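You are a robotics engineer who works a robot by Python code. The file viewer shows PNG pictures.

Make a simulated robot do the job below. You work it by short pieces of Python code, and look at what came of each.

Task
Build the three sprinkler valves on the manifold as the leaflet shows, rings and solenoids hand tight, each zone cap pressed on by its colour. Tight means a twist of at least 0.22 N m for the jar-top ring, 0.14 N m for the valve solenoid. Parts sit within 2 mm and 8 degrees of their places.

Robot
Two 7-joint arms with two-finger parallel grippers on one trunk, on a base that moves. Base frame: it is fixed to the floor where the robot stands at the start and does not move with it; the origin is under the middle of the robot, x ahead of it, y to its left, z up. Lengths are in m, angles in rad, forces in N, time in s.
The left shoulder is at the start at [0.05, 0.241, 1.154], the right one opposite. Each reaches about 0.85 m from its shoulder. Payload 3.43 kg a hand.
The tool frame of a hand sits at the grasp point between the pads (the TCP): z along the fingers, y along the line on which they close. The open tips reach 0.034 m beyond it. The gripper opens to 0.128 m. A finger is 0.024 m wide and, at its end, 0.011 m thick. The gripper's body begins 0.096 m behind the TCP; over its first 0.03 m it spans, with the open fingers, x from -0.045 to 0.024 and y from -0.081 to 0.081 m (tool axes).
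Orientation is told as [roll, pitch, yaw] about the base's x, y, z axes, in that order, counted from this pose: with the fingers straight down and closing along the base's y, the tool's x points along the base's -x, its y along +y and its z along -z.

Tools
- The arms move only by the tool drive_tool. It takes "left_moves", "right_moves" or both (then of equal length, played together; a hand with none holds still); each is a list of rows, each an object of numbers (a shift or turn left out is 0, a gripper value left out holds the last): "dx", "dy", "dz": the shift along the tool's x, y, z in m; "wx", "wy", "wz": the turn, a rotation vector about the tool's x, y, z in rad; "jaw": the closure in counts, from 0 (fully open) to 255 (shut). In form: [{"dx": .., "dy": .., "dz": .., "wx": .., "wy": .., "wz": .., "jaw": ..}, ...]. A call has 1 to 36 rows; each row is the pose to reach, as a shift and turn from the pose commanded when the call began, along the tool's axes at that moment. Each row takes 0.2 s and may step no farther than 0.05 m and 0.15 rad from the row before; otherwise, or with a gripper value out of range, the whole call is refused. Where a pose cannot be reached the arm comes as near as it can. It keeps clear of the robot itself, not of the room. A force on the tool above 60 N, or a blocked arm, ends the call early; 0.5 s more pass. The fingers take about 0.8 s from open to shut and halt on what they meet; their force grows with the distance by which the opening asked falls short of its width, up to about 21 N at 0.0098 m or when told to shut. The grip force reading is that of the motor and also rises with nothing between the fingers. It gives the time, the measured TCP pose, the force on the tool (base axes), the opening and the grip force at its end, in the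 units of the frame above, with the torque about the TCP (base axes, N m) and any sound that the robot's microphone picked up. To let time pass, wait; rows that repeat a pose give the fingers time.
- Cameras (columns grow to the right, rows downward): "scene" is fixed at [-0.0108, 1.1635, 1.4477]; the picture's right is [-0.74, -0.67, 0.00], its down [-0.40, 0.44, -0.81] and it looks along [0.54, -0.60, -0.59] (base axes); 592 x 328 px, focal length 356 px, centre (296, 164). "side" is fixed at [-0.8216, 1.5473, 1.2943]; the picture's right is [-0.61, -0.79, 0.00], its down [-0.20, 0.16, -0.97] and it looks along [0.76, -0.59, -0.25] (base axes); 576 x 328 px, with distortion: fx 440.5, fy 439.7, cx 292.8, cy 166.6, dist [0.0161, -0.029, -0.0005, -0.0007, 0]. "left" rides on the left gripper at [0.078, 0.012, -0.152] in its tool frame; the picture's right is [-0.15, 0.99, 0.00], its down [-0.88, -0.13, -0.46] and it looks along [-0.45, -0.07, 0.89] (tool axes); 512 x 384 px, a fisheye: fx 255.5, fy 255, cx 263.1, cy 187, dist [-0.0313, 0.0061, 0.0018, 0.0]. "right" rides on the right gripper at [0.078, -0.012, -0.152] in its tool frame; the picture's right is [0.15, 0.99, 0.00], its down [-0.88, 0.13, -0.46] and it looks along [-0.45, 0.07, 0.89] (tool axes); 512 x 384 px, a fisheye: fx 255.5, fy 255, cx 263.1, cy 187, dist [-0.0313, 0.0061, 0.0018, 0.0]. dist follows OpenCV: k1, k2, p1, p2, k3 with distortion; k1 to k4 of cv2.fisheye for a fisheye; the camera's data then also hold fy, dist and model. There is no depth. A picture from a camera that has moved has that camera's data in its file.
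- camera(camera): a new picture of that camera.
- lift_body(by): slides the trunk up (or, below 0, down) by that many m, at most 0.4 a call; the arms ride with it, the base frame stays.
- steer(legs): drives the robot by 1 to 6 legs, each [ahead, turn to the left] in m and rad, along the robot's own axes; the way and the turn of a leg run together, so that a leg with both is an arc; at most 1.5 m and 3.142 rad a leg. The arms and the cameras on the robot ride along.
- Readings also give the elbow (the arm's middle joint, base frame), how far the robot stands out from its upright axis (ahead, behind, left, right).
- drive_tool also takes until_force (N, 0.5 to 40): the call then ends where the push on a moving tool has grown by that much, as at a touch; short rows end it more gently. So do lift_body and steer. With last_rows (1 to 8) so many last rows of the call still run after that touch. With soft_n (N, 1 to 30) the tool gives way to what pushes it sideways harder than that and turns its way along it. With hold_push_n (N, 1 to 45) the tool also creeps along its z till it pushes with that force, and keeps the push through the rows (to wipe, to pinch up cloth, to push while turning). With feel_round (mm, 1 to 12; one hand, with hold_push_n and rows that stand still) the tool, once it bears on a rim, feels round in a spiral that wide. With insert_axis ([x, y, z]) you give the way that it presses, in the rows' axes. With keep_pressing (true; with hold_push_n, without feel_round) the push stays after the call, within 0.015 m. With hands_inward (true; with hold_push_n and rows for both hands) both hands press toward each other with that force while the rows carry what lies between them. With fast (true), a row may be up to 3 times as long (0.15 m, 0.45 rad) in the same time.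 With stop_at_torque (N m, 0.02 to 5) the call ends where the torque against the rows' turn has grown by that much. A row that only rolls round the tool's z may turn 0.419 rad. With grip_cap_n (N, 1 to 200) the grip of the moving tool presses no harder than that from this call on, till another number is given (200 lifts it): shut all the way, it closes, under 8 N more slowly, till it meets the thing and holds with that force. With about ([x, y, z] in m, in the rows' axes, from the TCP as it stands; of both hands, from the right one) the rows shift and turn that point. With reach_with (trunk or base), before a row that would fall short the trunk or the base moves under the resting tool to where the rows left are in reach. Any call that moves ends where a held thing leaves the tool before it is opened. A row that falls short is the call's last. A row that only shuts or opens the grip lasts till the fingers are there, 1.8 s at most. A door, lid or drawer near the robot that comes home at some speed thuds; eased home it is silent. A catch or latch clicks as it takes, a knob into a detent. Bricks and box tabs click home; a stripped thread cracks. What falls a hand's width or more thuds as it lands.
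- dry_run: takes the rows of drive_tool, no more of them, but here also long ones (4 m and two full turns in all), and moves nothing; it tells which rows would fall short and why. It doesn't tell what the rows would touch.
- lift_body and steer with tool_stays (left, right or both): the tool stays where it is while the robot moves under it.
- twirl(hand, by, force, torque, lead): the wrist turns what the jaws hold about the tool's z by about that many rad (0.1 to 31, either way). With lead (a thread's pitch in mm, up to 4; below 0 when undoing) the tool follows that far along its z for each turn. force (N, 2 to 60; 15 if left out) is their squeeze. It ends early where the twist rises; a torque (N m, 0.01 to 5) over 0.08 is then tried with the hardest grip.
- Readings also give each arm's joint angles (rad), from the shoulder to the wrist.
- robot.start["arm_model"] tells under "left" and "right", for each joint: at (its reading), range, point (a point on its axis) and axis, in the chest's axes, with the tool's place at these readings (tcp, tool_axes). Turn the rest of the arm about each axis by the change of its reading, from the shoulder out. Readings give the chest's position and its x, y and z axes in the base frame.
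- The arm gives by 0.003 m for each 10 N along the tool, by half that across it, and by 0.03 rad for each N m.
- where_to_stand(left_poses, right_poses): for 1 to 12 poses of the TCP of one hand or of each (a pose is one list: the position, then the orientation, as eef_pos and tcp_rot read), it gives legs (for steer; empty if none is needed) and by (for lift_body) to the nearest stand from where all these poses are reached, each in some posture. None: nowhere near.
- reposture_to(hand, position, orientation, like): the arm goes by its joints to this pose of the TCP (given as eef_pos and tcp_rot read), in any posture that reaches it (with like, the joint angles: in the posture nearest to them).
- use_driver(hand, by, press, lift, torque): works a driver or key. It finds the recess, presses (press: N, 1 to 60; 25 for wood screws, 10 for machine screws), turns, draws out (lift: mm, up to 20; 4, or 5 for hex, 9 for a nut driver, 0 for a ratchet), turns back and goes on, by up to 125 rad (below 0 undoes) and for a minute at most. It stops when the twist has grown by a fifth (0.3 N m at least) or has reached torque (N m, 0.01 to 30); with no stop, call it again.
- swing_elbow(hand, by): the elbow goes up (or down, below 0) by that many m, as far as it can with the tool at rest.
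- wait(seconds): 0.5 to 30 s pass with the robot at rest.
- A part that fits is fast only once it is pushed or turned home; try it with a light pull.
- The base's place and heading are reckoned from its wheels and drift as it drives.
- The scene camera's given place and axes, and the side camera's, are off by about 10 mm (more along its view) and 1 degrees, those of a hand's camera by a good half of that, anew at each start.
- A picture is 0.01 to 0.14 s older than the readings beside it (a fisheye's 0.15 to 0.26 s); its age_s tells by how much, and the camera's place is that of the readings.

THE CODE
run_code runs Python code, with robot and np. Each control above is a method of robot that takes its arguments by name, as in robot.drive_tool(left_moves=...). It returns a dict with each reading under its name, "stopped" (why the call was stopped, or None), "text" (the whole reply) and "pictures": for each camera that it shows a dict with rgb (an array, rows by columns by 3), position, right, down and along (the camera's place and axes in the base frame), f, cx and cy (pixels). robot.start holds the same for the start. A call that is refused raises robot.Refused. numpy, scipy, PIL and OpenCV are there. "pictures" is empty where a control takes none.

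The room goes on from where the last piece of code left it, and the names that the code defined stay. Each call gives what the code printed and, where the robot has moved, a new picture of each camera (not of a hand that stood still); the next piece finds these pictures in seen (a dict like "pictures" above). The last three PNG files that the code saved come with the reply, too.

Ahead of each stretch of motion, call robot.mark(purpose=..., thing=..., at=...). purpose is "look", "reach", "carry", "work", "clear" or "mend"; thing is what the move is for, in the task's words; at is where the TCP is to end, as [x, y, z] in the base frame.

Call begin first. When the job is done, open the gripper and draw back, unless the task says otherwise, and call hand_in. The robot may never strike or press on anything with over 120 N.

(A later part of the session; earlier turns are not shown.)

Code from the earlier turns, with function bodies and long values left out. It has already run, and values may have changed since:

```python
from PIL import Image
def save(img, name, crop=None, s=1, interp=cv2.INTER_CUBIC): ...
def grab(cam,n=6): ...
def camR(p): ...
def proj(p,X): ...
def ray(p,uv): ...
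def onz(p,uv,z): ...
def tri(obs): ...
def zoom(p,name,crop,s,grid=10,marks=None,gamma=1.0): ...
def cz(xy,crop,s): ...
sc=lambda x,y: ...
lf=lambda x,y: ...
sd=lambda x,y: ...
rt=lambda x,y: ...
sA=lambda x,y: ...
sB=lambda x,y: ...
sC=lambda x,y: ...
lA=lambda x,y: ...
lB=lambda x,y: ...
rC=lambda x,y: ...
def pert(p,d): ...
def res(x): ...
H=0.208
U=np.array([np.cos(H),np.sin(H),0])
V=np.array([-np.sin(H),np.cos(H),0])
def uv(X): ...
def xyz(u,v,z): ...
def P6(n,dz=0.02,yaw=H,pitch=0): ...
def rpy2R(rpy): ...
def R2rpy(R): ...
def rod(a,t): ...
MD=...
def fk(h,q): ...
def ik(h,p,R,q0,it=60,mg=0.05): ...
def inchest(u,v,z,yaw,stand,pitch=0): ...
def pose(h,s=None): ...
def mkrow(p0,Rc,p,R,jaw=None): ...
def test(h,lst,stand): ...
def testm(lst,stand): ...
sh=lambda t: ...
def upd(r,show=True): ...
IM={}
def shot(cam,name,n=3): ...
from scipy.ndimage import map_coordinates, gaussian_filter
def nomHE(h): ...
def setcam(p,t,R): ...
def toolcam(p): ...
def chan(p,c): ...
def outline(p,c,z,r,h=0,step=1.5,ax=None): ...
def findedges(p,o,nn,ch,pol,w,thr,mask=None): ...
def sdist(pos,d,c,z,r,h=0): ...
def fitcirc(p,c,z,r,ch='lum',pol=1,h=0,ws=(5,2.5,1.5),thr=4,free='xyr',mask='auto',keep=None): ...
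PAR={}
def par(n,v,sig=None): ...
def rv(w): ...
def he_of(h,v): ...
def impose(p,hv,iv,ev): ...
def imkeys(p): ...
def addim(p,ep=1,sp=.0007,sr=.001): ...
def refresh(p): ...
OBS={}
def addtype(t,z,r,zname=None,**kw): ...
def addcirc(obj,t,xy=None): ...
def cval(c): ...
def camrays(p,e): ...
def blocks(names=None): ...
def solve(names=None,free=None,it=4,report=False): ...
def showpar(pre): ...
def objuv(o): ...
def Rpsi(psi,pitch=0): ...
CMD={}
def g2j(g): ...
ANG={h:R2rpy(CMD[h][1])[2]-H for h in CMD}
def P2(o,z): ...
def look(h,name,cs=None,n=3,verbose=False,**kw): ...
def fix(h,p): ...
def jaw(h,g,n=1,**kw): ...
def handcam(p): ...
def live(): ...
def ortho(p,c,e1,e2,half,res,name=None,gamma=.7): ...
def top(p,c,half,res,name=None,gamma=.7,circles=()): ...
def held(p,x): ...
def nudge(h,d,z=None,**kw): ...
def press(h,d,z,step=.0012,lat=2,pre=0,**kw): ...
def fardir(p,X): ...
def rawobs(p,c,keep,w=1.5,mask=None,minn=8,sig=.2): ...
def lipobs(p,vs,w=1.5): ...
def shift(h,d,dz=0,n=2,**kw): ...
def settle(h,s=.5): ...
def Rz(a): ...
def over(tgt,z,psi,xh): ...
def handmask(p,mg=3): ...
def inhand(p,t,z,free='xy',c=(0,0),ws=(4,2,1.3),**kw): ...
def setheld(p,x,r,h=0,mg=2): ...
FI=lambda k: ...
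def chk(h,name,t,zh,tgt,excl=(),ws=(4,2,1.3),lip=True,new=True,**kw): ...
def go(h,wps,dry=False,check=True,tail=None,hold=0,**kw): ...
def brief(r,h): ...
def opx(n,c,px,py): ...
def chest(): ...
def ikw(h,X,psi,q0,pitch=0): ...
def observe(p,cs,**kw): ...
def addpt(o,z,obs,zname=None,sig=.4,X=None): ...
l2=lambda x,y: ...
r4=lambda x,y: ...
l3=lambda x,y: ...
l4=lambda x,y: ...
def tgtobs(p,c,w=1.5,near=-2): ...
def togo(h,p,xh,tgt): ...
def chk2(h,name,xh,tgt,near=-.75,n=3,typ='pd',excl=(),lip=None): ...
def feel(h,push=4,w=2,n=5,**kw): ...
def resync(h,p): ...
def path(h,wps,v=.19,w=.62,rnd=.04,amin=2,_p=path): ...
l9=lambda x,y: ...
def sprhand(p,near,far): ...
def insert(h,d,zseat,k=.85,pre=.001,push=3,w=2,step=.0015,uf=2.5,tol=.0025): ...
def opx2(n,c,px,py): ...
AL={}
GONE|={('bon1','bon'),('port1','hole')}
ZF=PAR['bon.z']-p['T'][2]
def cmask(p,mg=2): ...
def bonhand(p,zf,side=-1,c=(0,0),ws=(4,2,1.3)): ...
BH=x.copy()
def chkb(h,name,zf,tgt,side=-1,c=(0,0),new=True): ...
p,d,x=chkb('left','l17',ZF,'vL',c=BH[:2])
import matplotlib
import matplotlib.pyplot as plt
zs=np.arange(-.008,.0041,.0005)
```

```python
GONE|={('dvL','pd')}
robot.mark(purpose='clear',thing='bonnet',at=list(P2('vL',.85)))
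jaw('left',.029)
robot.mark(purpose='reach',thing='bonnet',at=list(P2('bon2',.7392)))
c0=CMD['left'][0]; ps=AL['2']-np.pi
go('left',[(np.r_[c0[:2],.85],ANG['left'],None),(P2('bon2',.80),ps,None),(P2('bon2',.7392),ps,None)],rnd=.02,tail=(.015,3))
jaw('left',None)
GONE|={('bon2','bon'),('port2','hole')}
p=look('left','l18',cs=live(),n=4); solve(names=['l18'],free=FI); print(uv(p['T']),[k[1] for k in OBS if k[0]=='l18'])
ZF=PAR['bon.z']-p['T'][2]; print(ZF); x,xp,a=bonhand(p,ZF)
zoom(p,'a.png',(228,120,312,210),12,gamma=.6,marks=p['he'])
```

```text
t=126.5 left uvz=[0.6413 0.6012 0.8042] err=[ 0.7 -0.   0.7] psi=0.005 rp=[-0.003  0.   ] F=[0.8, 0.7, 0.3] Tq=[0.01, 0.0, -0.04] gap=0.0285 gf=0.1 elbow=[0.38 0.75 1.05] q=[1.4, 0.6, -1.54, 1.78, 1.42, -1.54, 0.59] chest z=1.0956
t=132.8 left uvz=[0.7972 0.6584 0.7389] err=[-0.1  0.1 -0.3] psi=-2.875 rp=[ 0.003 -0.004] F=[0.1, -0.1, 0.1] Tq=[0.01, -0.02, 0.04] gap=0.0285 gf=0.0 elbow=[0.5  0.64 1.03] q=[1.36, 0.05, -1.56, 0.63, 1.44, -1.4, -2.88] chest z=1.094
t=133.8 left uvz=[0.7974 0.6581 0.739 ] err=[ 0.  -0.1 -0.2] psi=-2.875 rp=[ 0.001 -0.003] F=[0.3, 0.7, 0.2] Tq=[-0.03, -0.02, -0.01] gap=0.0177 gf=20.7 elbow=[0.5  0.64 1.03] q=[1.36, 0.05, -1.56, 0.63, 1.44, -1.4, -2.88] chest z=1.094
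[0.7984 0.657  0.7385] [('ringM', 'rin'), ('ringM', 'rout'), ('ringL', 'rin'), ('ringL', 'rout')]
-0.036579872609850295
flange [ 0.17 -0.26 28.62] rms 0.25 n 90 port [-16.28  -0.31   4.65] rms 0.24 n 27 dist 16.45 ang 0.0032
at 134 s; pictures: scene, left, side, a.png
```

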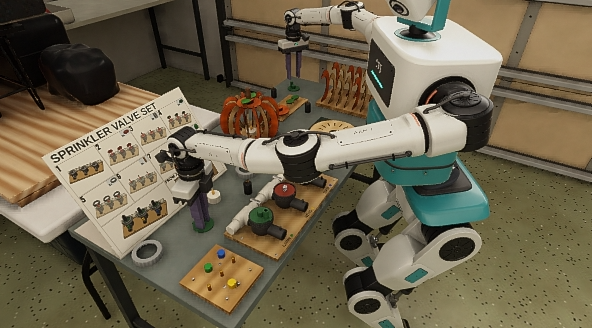

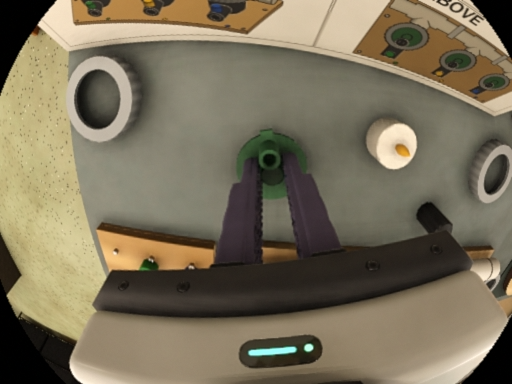

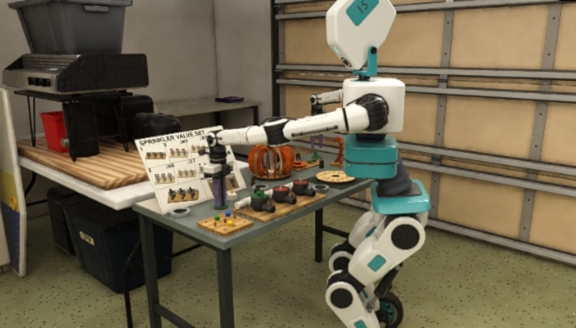

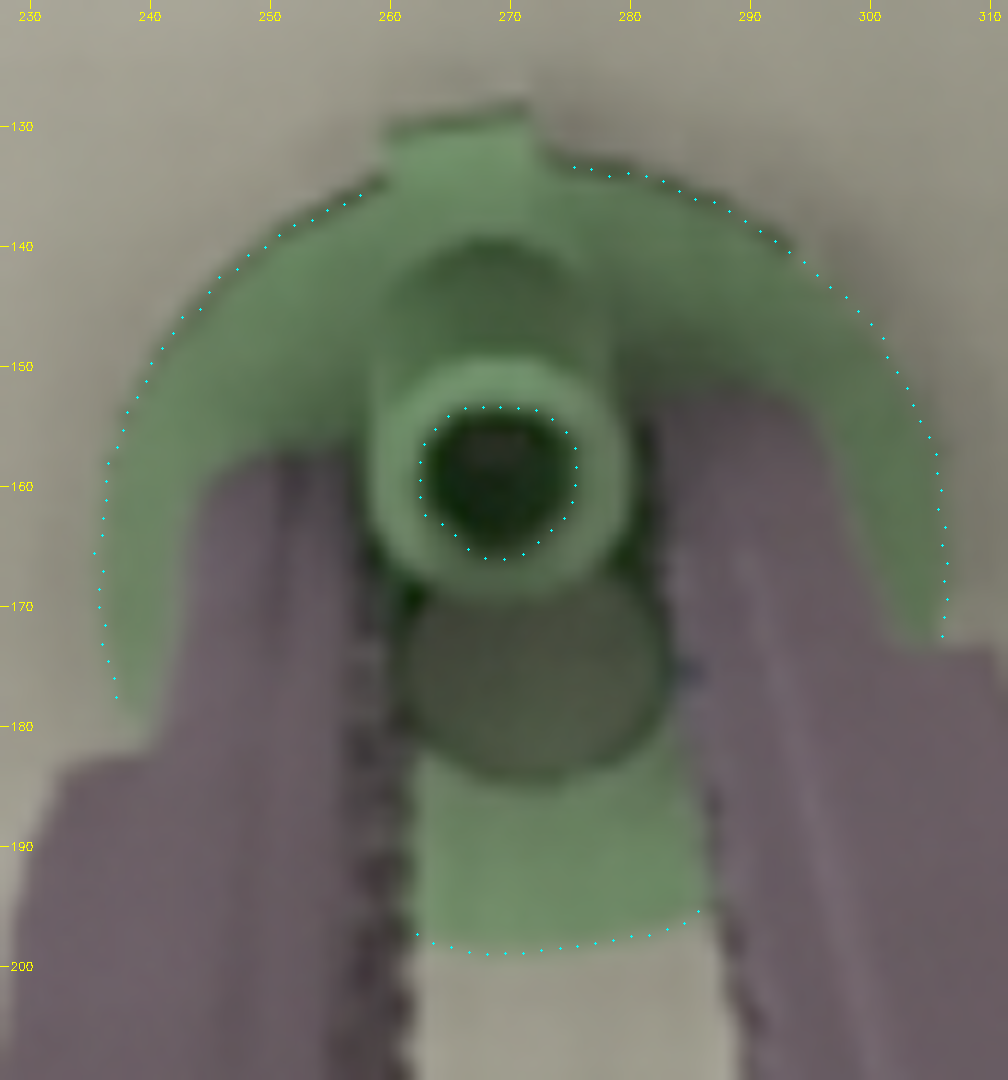

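```python
def bonhand(p,zf,side=-1,c=(0,0),ws=(4,2,1.3)):
    hc=handcam(p); m=cmask(p,1); ctr=proj(hc,[c[0]+side*.031,c[1],zf])[0]
    x,e,rms=fitcirc(hc,c,zf-.001,.0288,'green',1,.001,ws=ws,thr=3,free='xyr',mask=m,keep=lambda e,nn:np.linalg.norm(e-ctr,axis=1)>9.5)
    xp,e2,rms2=fitcirc(hc,x[:2]+[side*.017,0],zf+PAR['hole.z']-PAR['bon.z'],.0043,'lum',-1,0,ws=(3,1.5),thr=4,free='xyr',mask=None)
    dd=xp[:2]-x[:2]; a=np.arctan2(side*dd[1],side*dd[0]); print('flange',(x[[0,1,3]]*1e3).round(2),'rms %.2f n %d'%(rms,len(e)),'port',(xp[[0,1,3]]*1e3).round(2),'rms %.2f n %d'%(rms2,len(e2)),'dist %.2f ang %.4f'%(np.hypot(*dd)*1e3,a))
    x[0]=.5*(x[0]+xp[0]-side*.017); p['he']=np.vstack([e,e2]); return x,xp,a
x,xp,a=bonhand(p,ZF); BH=x.copy(); ps=-.006-a
robot.mark(purpose='carry',thing='bonnet',at=list(over('vM',.803,ps,BH)))
c0=CMD['left'][0]
go('left',[(np.r_[c0[:2],.825],ANG['left']+.4,None),(over('vM',.848,ps,BH),ps,None),(over('vM',.818,ps,BH),ps,None)],rnd=.02,tail=(.008,4))
settle('left')
p,d,x=chkb('left','l19',ZF,'vM',c=BH[:2]); d=togo('left',p,BH,'vM')
zoom(p,'a.png',(224,110,316,205),11,gamma=.6)
zoom(p,'b.png',(340,105,440,205),10,gamma=.6)
```

```text
flange [ 0.58 -0.28 28.77] rms 0.25 n 90 port [-16.28  -0.31   4.65] rms 0.24 n 27 dist 16.86 ang 0.0016
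t=140.0 left uvz=[0.6367 0.4826 0.817 ] err=[-1.2 -0.6 -1. ] psi=-0.007 rp=[-0.002  0.003] F=[-0.7, -0.8, 0.4] Tq=[0.01, -0.04, -0.04] gap=0.0177 gf=20.5 elbow=[0.44 0.71 1.05] q=[1.41, 0.36, -1.53, 1.88, 1.43, -1.6, 0.92] chest z=1.0929
flange [ 0.06 -0.19 28.79] rms 0.31 n 90 port [-16.62  -0.15   4.3 ] rms 0.33 n 24 dist 16.68 ang -0.0025
l19 ['dotB.dotB', 'dotY.dotY', 'dotG.dotG', 'ringR.rin', 'ringR.rout', 'dvR.pd', 'port3.hole', 'vM.lipo'] 
 TCP [0.6378 0.4836 0.8169] true-cmd [-0.1  0.4 -1.1] rp [-0.0032  0.0035] z 0.7793 to go (u,v) mm [ 0.67 -0.37]
 port yaw error -0.003
l19 ['dotB.dotB', 'dotY.dotY', 'dotG.dotG', 'ringR.rin', 'ringR.rout', 'dvR.pd', 'port3.hole', 'vM.lipo'] 
 TCP [0.6378 0.4836 0.8169] true-cmd [0. 0. 0.] rp [-0.0032  0.0035] z 0.7793 to go (u,v) mm [ 0.24 -0.28]
at 140 s; pictures: scene, left, side, a.png, b.png
```

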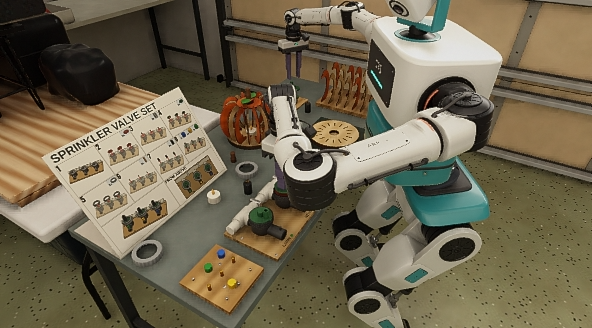

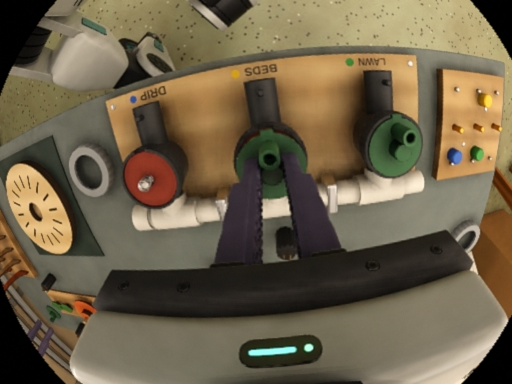

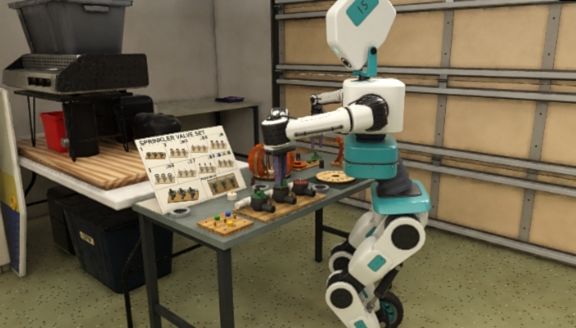

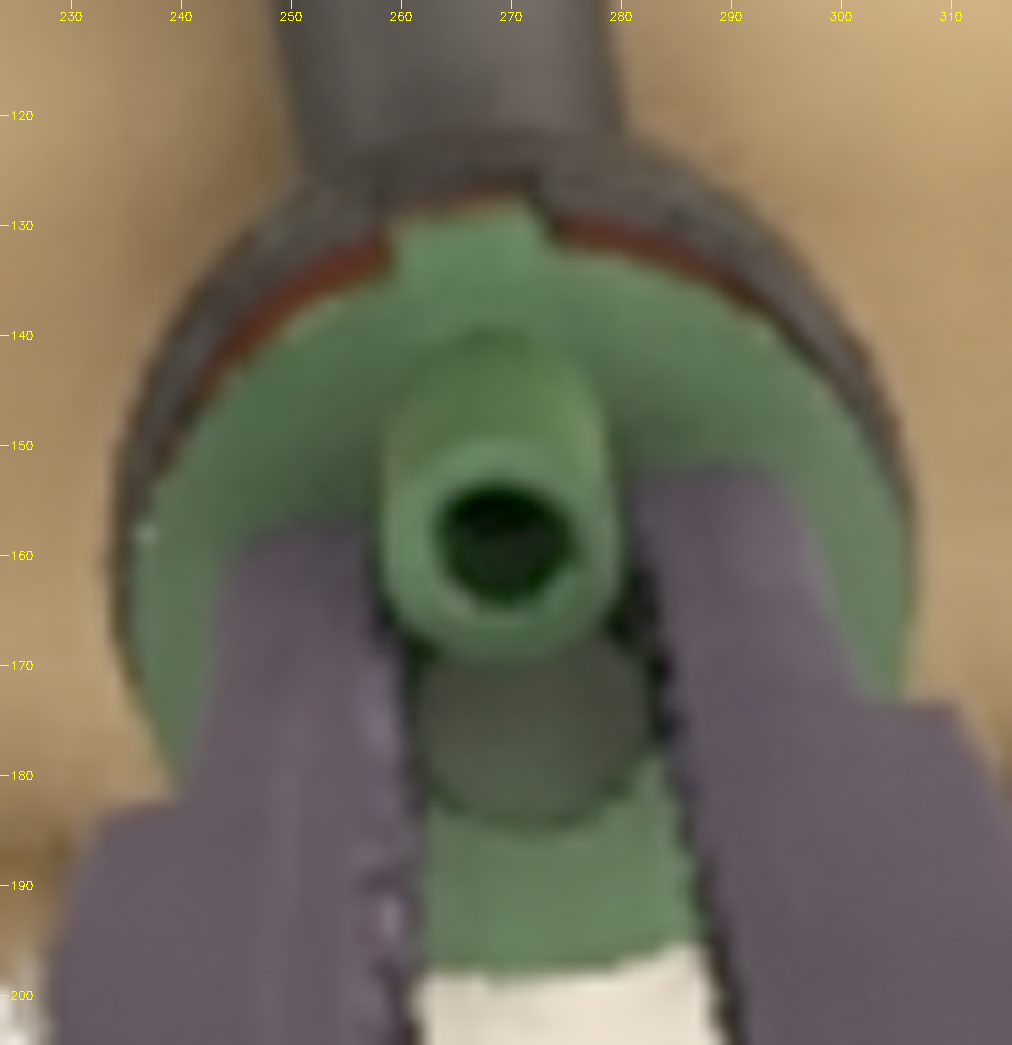

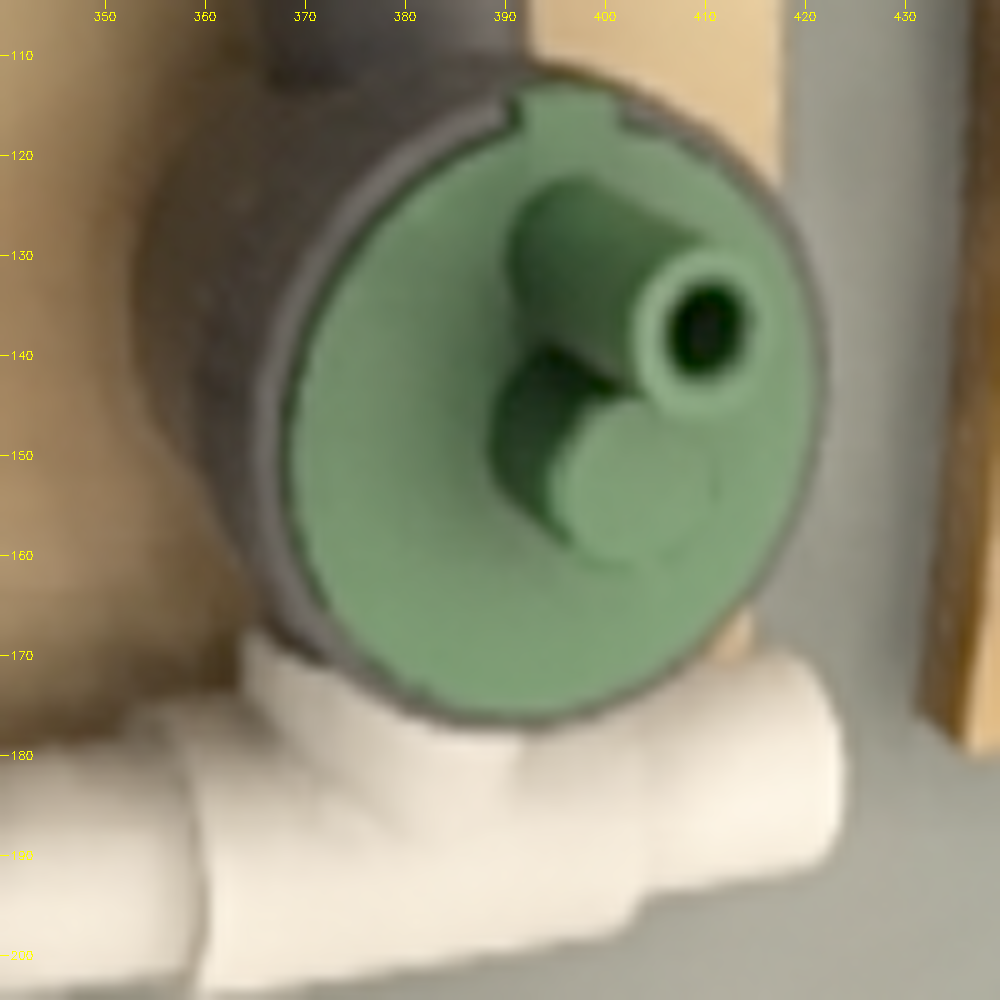

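```python
OBS.pop(('l19',('port3','hole')),None); GONE.add(('port3','hole'))
press('left',(.0004*U-.0003*V),.798,lat=1,pre=.002,step=.0015,until_force=3); settle('left')
p,d,x=chkb('left','l20',ZF,'vM',c=BH[:2])
zoom(p,'a.png',(224,115,316,210),11,gamma=.6)
```

```text
t=142.0 left uvz=[0.6375 0.4837 0.8125] err=[-0.7  0.3 14.5] psi=-0.007 rp=[-0.002  0.003] F=[0.0, 1.1, 0.4] Tq=[0.01, 0.0, -0.03] gap=0.0177 gf=21.2 elbow=[0.44 0.71 1.04] q=[1.41, 0.36, -1.54, 1.88, 1.42, -1.59, 0.92] chest z=1.0928
    ["stopped in row 5 (left hand): the force on the tool changed by as much as was asked; the commanded pose now lies on the row's line, as far along as the tool got"]
flange [ 0.17 -0.26 28.84] rms 0.30 n 89 port [-16.6   -0.13   4.31] rms 0.29 n 25 dist 16.77 ang -0.0076
l20 ['dotB.dotB', 'dotY.dotY', 'dotG.dotG', 'ringR.rin', 'ringR.rout', 'dvR.pd', 'vM.lipo'] 
 TCP [0.6382 0.4836 0.8131] true-cmd [-0.   0.2  0.6] rp [-0.0036  0.0039] z 0.7755 to go (u,v) mm [ 0.23 -0.19]
 port yaw error -0.008
at 143 s; pictures: scene, left, side, a.png
```

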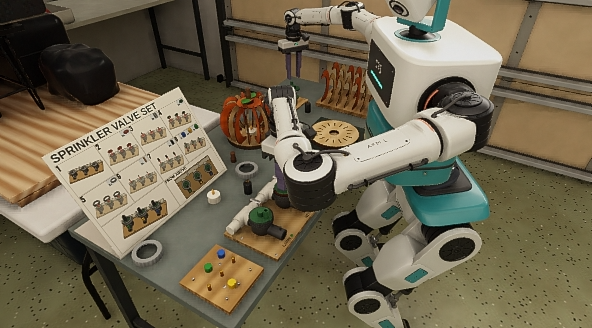

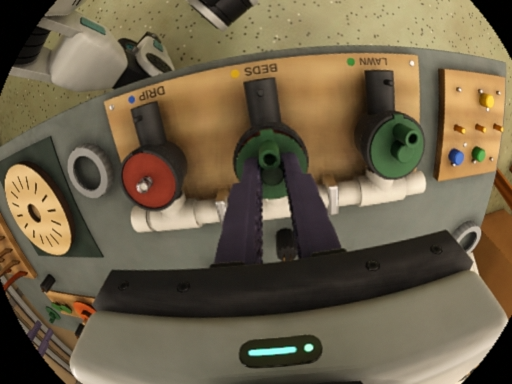

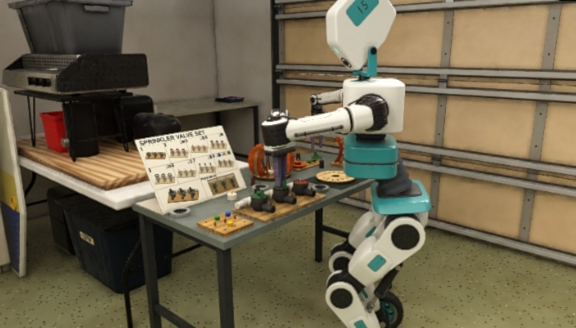

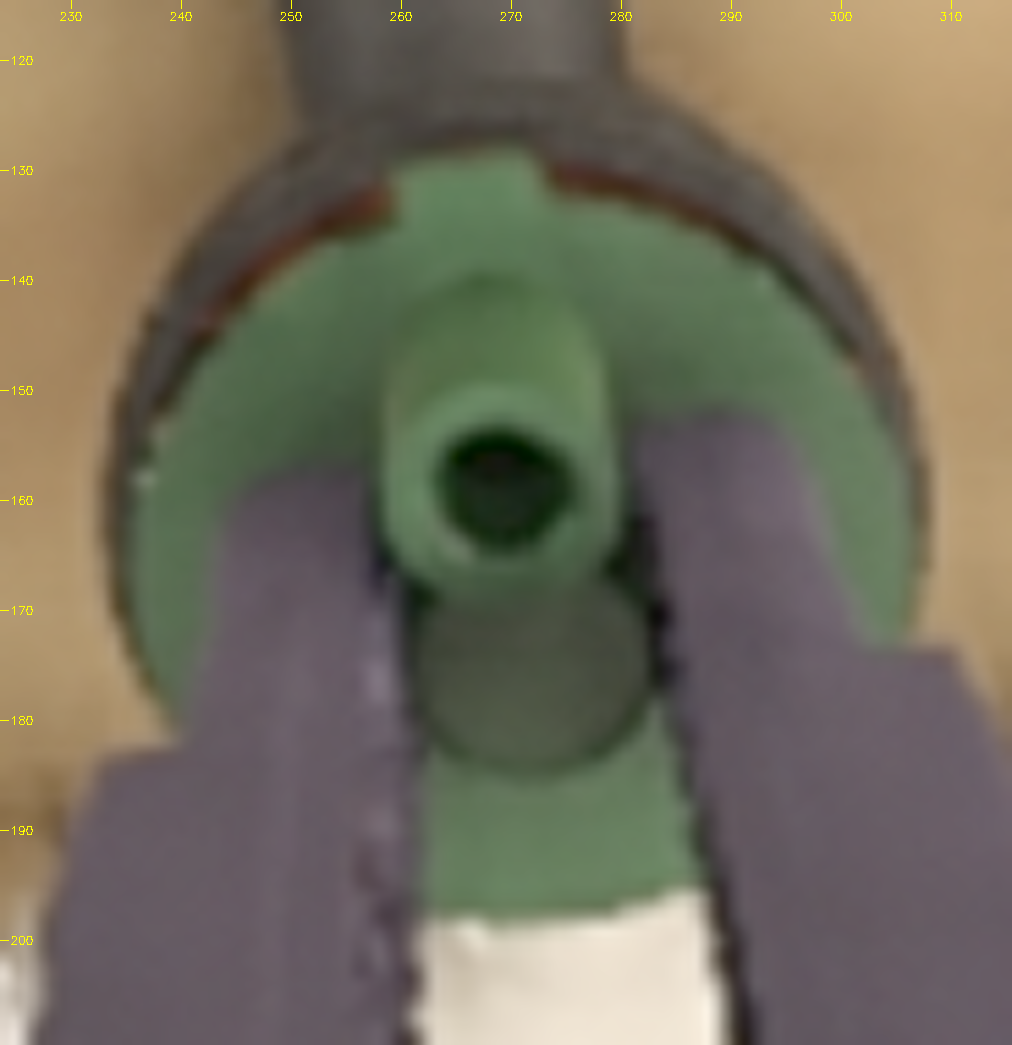

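```python
robot.mark(purpose='work',thing='bonnet',at=list(over('vM',.803,ps,BH)))
feel('left',3,2); settle('left')
p,d,x=chkb('left','l21',ZF,'vM',c=BH[:2]); resync('left',p)
zoom(p,'a.png',(224,115,316,210),11,gamma=.6)
```

```text
t=146.8 left uvz=[0.6368 0.4826 0.803 ] err=[ -1.4  -0.9 -10.1] psi=-0.007 rp=[0.    0.001] F=[-0.7, -0.2, 0.4] Tq=[0.04, -0.04, -0.01] gap=0.0177 gf=20.8 elbow=[0.44 0.71 1.04] q=[1.39, 0.36, -1.55, 1.87, 1.4, -1.58, 0.92] chest z=1.0928
    ['the left tool went since the first touch: [-0.0004, -0.0001, -0.01]', 'stopped in row 5 (left hand): it sank and bears again, or is held from two sides; the commanded pose is now the measured one']
flange [ 0.69 -0.25 28.93] rms 0.22 n 88 port [-16.62  -0.15   4.37] rms 0.18 n 25 dist 17.32 ang -0.0056
l21 ['dotB.dotB', 'dotY.dotY', 'dotG.dotG', 'ringR.rin', 'ringR.rout', 'dvR.pd', 'vM.lipo'] 
 TCP [0.6378 0.4836 0.8031] true-cmd [1.  1.  0.1] rp [-0.0022  0.0017] z 0.7655 to go (u,v) mm [ 0.26 -0.31]
 port yaw error -0.006
at 147 s; pictures: scene, left, side, a.png
```

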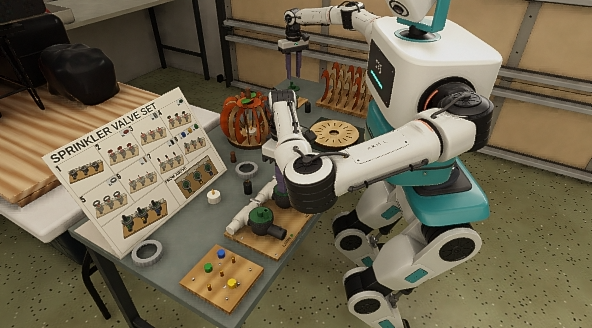

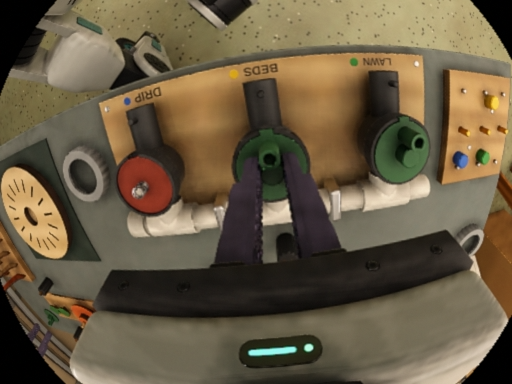

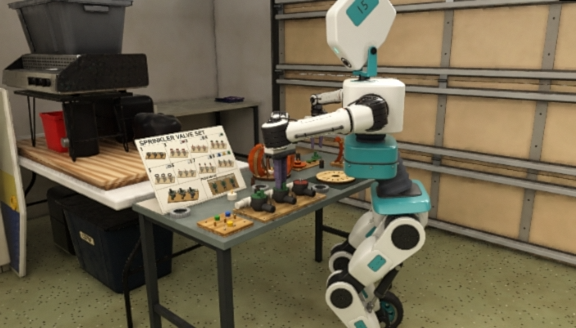

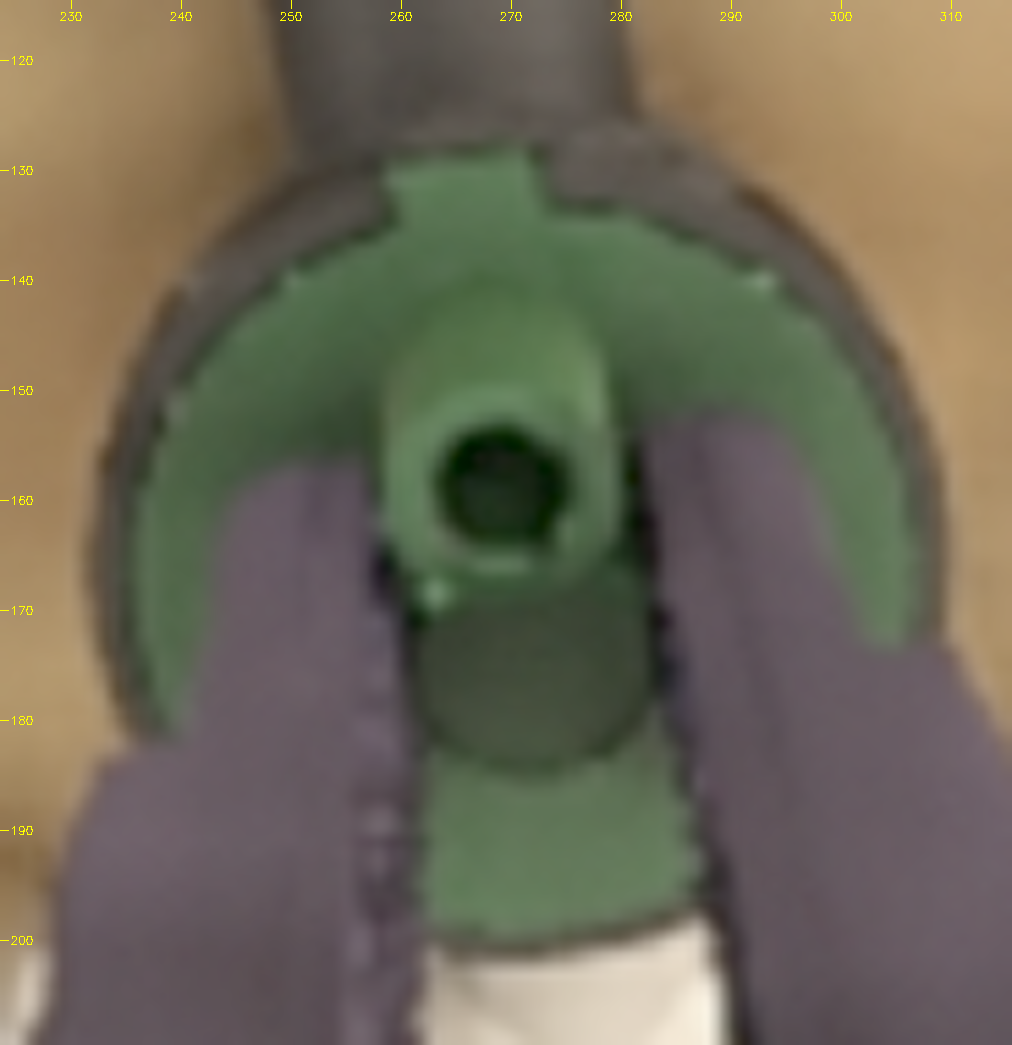

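```python
def prof(n,c,r,zs,da0=0,span=.35):
    q=IM[n]; dd=q['position']-c; a0=np.arctan2(dd[1],dd[0])+da0; pr=[]
    for da in np.linspace(-span,span,15):
        X=np.stack([c[0]+r*np.cos(a0+da)+0*zs,c[1]+r*np.sin(a0+da)+0*zs,zs],1); px=proj(q,X)
        pr.append([map_coordinates(q['rgb'][...,k].astype(float),[px[:,1],px[:,0]],order=3) for k in range(3)])
    pr=np.mean(pr,0); print(n,'px/mm %.2f'%(np.linalg.norm(px[0]-px[-1])/(zs[-1]-zs[0])/1e3)); print(' G',pr[1].round().astype(int)); print(' R',pr[0].round().astype(int))
zs=np.arange(.756,.7701,.0005); print('z ',((zs-.76)*1e3).round(1))
for n in('l19','l21'): prof(n,P2('vL',.764),.0288,zs)
prof('l16',P2('vM',.764),.0288,zs)
zs=np.arange(.692,.7041,.0005); print('z ',((zs-.7)*1e3).round(1))
for n in('l18','l9','l15'): prof(n,P2('ringL',.70),.0362,zs)
# spring height seen from the side
q=IM['l21']; c=P2('dvR',0); mk=[outline(q,c,PAR['pd.z']+h_,r_,step=1.2)[0] for h_,r_ in((.010,.006),(.012,.004))]; ctr=proj(q,P2('dvR',.768))[0]
a=zoom(q,None,(ctr[0]-15,ctr[1]-15,ctr[0]+15,ctr[1]+15),18,0,gamma=.8); b=zoom(q,None,(ctr[0]-15,ctr[1]-15,ctr[0]+15,ctr[1]+15),18,0,gamma=.8,marks=np.vstack(mk)); Image.fromarray(np.hstack([a,b])).save('a.png')
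```

```text
z  [-4.  -3.5 -3.  -2.5 -2.  -1.5 -1.  -0.5 -0.   0.5  1.   1.5  2.   2.5  3.   3.5  4.   4.5  5.   5.5  6.   6.5  7.   7.5  8.   8.5  9.   9.5 10. ]
l19 px/mm 0.52
 G [29 32 36 40 44 47 50 53 54 54 53 50 46 42 37 33 31 32 36 44 53 63 72 80 85 89 90 90 90]
 R [34 37 40 44 48 52 54 57 57 57 55 52 47 41 35 29 25 24 26 31 38 46 54 60 64 66 66 66 65]
l21 px/mm 0.58
 G [21 23 27 31 36 41 45 49 52 53 53 52 48 43 38 32 28 27 31 38 48 58 68 76 81 85 86 87 87]
 R [26 28 31 36 40 46 50 54 56 58 57 55 50 44 37 30 24 21 22 27 34 42 50 56 60 62 63 63 62]
l16 px/mm 0.54
 G [38 40 42 45 48 51 54 56 58 58 58 57 57 56 55 55 55 55 56 56 56 55 54 54 53 53 52 52 52]
 R [ 44  45  47  50  53  57  61  65  68  71  75  78  82  87  92  98 105 112 118 124 128 132 134 136 137 138 139 139 140]
z  [-8.  -7.5 -7.  -6.5 -6.  -5.5 -5.  -4.5 -4.  -3.5 -3.  -2.5 -2.  -1.5 -1.  -0.5 -0.   0.5  1.   1.5  2.   2.5  3.   3.5  4. ]
l18 px/mm 0.56
 G [60 59 58 57 56 56 55 55 55 55 55 56 56 57 58 59 60 61 62 63 64 66 67 68 70]
 R [62 61 60 59 58 58 57 57 57 57 58 59 60 60 61 62 63 64 65 67 68 69 71 72 74]
l9 px/mm 0.61
 G [96 95 93 92 90 88 86 83 80 76 73 71 70 69 70 71 72 73 75 76 77 79 80 82 83]
 R [98 97 95 94 93 91 89 86 83 79 77 75 74 73 74 75 77 78 79 81 82 84 85 87 88]
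l15 px/mm 0.19
 G [ 92  93  94  94  95  96  97  97  98  99 100 100 101 102 103 103 104 105 105 106 107 107 108 109 110]
 R [ 97  98  99  99 100 101 102 103 103 104 105 106 107 108 108 109 110 111 112 112 113 114 115 115 116]
at 147 s; pictures: a.png
```

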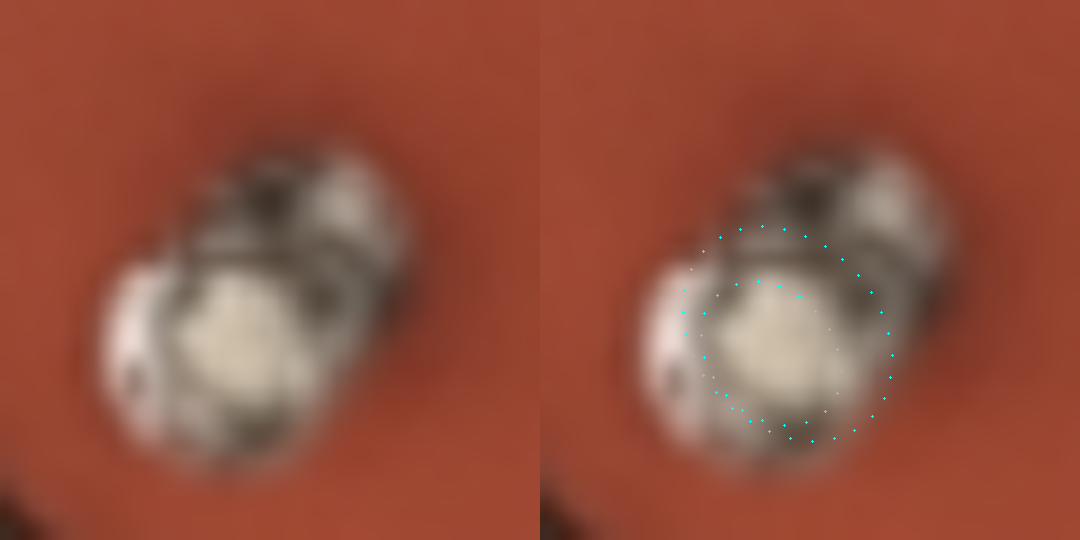

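```python
GONE|={('dvM','pd')}
solve(it=2); showpar(['ring.z','rin','rout']); print([(o,objuv(o)) for o in('ringL','ringM','ringR')])
c,Rc=chest(); print('shoulders',uv(c+Rc@MD['left']['pt'][1]),uv(c+Rc@MD['right']['pt'][1]))
print('leaflet foot',uv(onz(IM['l18'],(200,40),.698)),uv(onz(IM['l18'],(72,50),.698)),uv(onz(IM['l18'],(330,52),.698)))
ZT=.6975
def ringL_pose(th,ps=.3):
    R=Rpsi(ps,-th); fw=Rz(ps+H)@[1,0,0]; tip=P2('ringL',ZT+.003+.012*np.sin(th))+.003*fw; return tip-.034*R[:,2],R
for th in(.42,.46,.5):
    X,R=ringL_pose(th); c0=CMD['left'][0]; print(th,uv(X))
    go('left',[(np.r_[c0[:2],.85],0,None),(xyz(.72,.72,.85),(.2,-.25),.086),(X-.06*R[:,2],(.3,-th),.086),(X,(.3,-th),.086)],dry=True)
```

```text
ring.z=713.9±0.6; rin.r=25.4±0.0; rout.r=36.1±0.0; ringR.x=566.2±0.3; ringR.y=367.2±0.3; ringM.x=731.2±0.2; ringM.y=567.3±0.2; ringL.x=664.7±0.3; ringL.y=963.7±0.3
[('ringL', array([0.8493, 0.8057])), ('ringM', array([0.8326, 0.404 ])), ('ringR', array([0.6299, 0.2423]))]
shoulders [0.2492 0.4731 1.0929] [0.519  0.0734 1.0929]
leaflet foot [0.8945 0.722  0.698 ] [0.8955 0.8476 0.698 ] [0.8967 0.625  0.698 ]
0.42 [0.839  0.8024 0.7364]
14 every row is in reach
0.46 [0.8378 0.8021 0.7363]
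14 every row is in reach
0.5 [0.8366 0.8017 0.7361]
14 every row is in reach
at 147 s; pictures: scene, side
```

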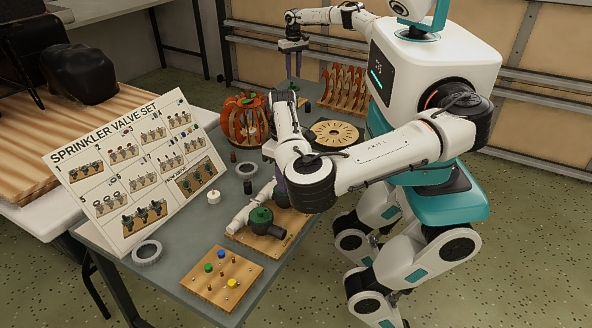

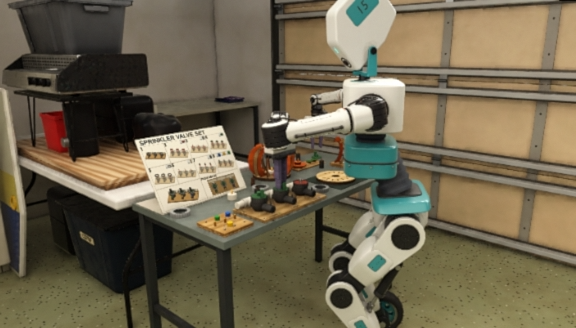

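```python
robot.mark(purpose='clear',thing='bonnet',at=list(P2('vM',.85)))
jaw('left',.029)
TH=.43; XL,RL=ringL_pose(TH); c0=CMD['left'][0]
robot.mark(purpose='reach',thing='jar-top ring',at=list(XL))
go('left',[(np.r_[c0[:2],.85],ANG['left'],.029),(xyz(.72,.72,.85),(.2,-.25),.086),(XL-.05*RL[:,2],(.3,-TH),.086)],rnd=.025)
robot.mark(purpose='reach',thing='bonnet',at=list(P2('bon3',.7385)))
p=look('right','r22',cs=[('bon3','bon')]); observe(p,[('port3','hole')]); solve(it=2); print('right TCP',uv(p['T']),uv(CMD['right'][0]),objuv('bon3'))
d=uv(P2('port3',0)-P2('bon3',0)); AL['3']=np.arctan2(d[1],d[0]); print(AL['3'])
CMD['right'][0]=.5*(CMD['right'][0]+p['T'])
go('right',[(P2('bon3',.7388),AL['3'],.03)],v=.1,tail=(.012,3))
jaw('right',None)
GONE|={('bon3','bon')}
p=look('right','r23',cs=[],n=4); print(uv(p['T']))
ZF=PAR['bon.z']-p['T'][2]; print(ZF); x,xp,a=bonhand(p,ZF,side=1)
zoom(p,'a.png',(215,125,299,215),12,gamma=.6,marks=p['he'])
```

```text
t=147.8 left uvz=[0.6368 0.4826 0.803 ] err=[-1.  -1.  -0.1] psi=-0.007 rp=[0.    0.001] F=[0.2, 0.0, 0.3] Tq=[-0.04, -0.04, 0.0] gap=0.0286 gf=0.1 elbow=[0.44 0.71 1.04] q=[1.39, 0.36, -1.55, 1.87, 1.4, -1.58, 0.92] chest z=1.0929
t=150.9 left uvz=[0.8188 0.7955 0.782 ] err=[ 0.1 -0.7  0.1] psi=0.300 rp=[-0.001 -0.425] F=[0.5, 0.3, 0.1] Tq=[0.01, 0.0, 0.01] gap=0.0865 gf=0.1 elbow=[0.43 0.71 1.03] q=[1.32, 0.38, -1.39, 0.87, 1.25, -1.07, 0.2] chest z=1.096
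right TCP [ 1.0143 -0.219   0.7895] [ 1.0137 -0.2182  0.79  ] [ 1.0146 -0.2207]
-0.4576921153283832
t=152.3 right uvz=[ 1.0151 -0.2215  0.7393] err=[ 0.5 -0.8  0.5] psi=-0.454 rp=[0.002 0.007] F=[0.0, -0.2, -0.2] Tq=[0.0, 0.01, -0.01] gap=0.0305 gf=0.1 elbow=[ 0.74 -0.14  1.06] q=[1.03, 1.4, -1.44, 0.64, -1.29, 1.27, -2.9] chest z=1.096
t=153.1 right uvz=[ 1.0151 -0.2216  0.7392] err=[ 0.5 -0.9  0.4] psi=-0.454 rp=[0.001 0.004] F=[-1.1, 0.2, -0.9] Tq=[-0.02, 0.01, -0.01] gap=0.0174 gf=20.8 elbow=[ 0.74 -0.14  1.06] q=[1.03, 1.4, -1.44, 0.64, -1.29, 1.27, -2.9] chest z=1.096
[ 1.0152 -0.2211  0.7391]
-0.03721401246299816
flange [-0.17 -0.25 28.92] rms 0.19 n 86 port [16.63 -0.33  4.11] rms 0.14 n 21 dist 16.80 ang -0.0048
at 153 s; pictures: scene, right, left, side, a.png
```

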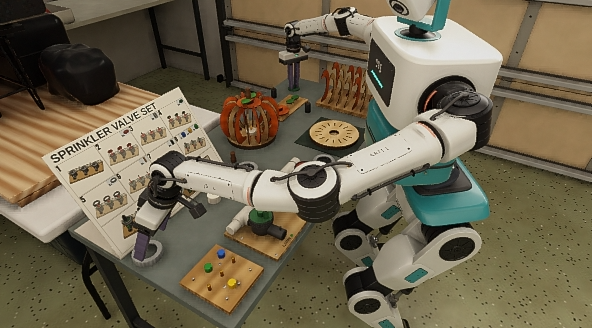

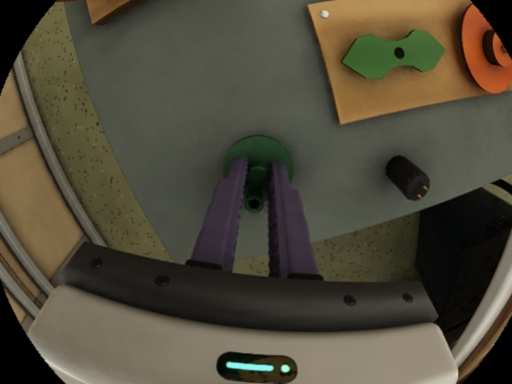

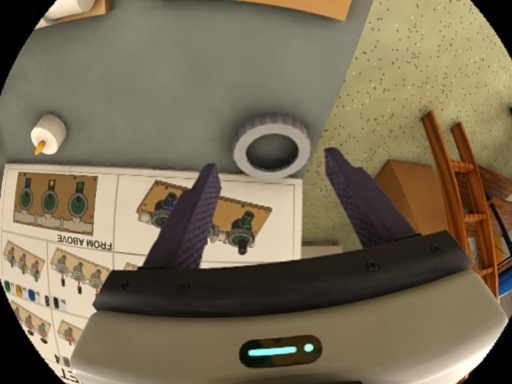

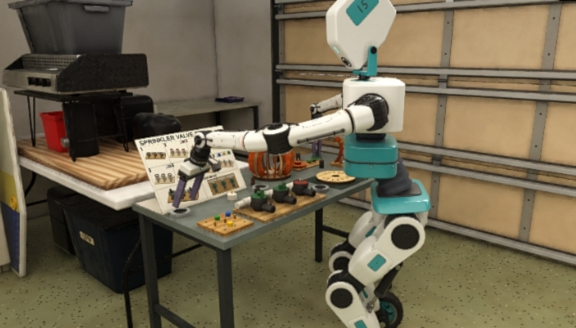

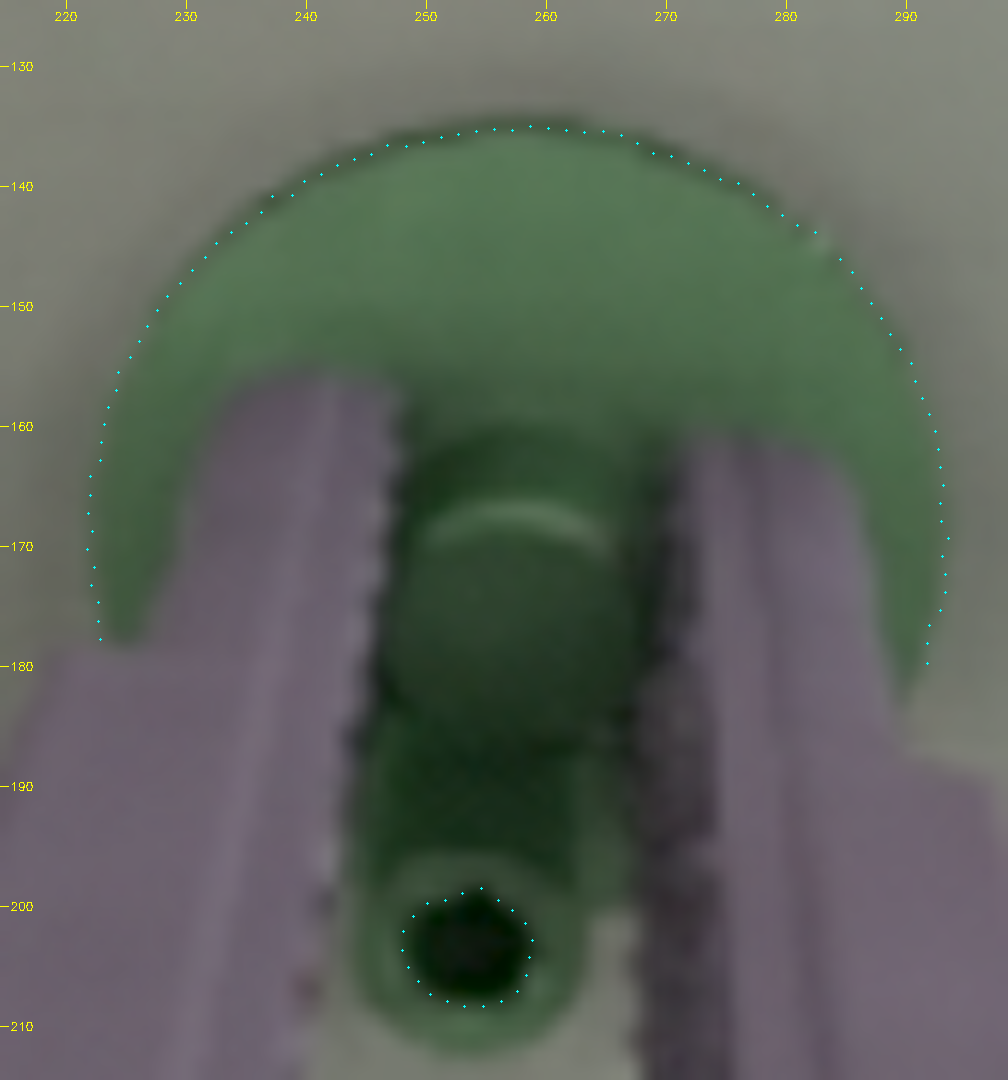

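```python
BH=x.copy(); ps=-np.pi-.006-a
robot.mark(purpose='carry',thing='bonnet',at=list(over('vR',.804,ps,BH)))
c0=CMD['right'][0]
go('right',[(np.r_[c0[:2],.85],ANG['right']-.15,None),(xyz(.90,-.04,.87),-1.3,None),(over('vR',.85,ps,BH),ps,None),(over('vR',.8195,ps,BH),ps,None)],rnd=.025,tail=(.008,4),w=.68,v=.2)
settle('right')
p,d,x=chkb('right','r24',ZF,'vR',side=1,c=BH[:2]); d=togo('right',p,BH,'vR')
zoom(p,'a.png',(211,115,303,215),11,gamma=.6,marks=np.vstack([OBS[k]['e'] for k in OBS if k[0]==p['name']]))
```

```text
t=159.0 right uvz=[0.6377 0.3634 0.8208] err=[ 0.1 -1.3  1.3] psi=-3.137 rp=[-0.001  0.003] F=[0.7, 0.7, -0.7] Tq=[0.01, 0.0, 0.01] gap=0.0174 gf=20.6 elbow=[0.82 0.12 1.02] q=[1.28, 0.47, -1.44, 2.18, -1.78, 1.72, 2.27] chest z=1.0956
flange [-1.12 -0.54 28.57] rms 0.23 n 86 port [16.97 -0.19  4.58] rms 0.36 n 22 dist 18.09 ang 0.0191
r24 ['dotY.dotY', 'dotG.dotG', 'ringR.rin', 'ringR.rout', 'vR.lipo'] 
 TCP [0.638  0.3638 0.8212] true-cmd [ 0.4 -1.   1.7] rp [0.0012 0.0028] z 0.7830 to go (u,v) mm [-0.81  0.71]
 port yaw error 0.029
r24 ['dotY.dotY', 'dotG.dotG', 'ringR.rin', 'ringR.rout', 'vR.lipo'] 
 TCP [0.638  0.3638 0.8212] true-cmd [0. 0. 0.] rp [0.0012 0.0028] z 0.7830 to go (u,v) mm [-0.51  1.  ]
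at 160 s; pictures: scene, right, side, a.png
```

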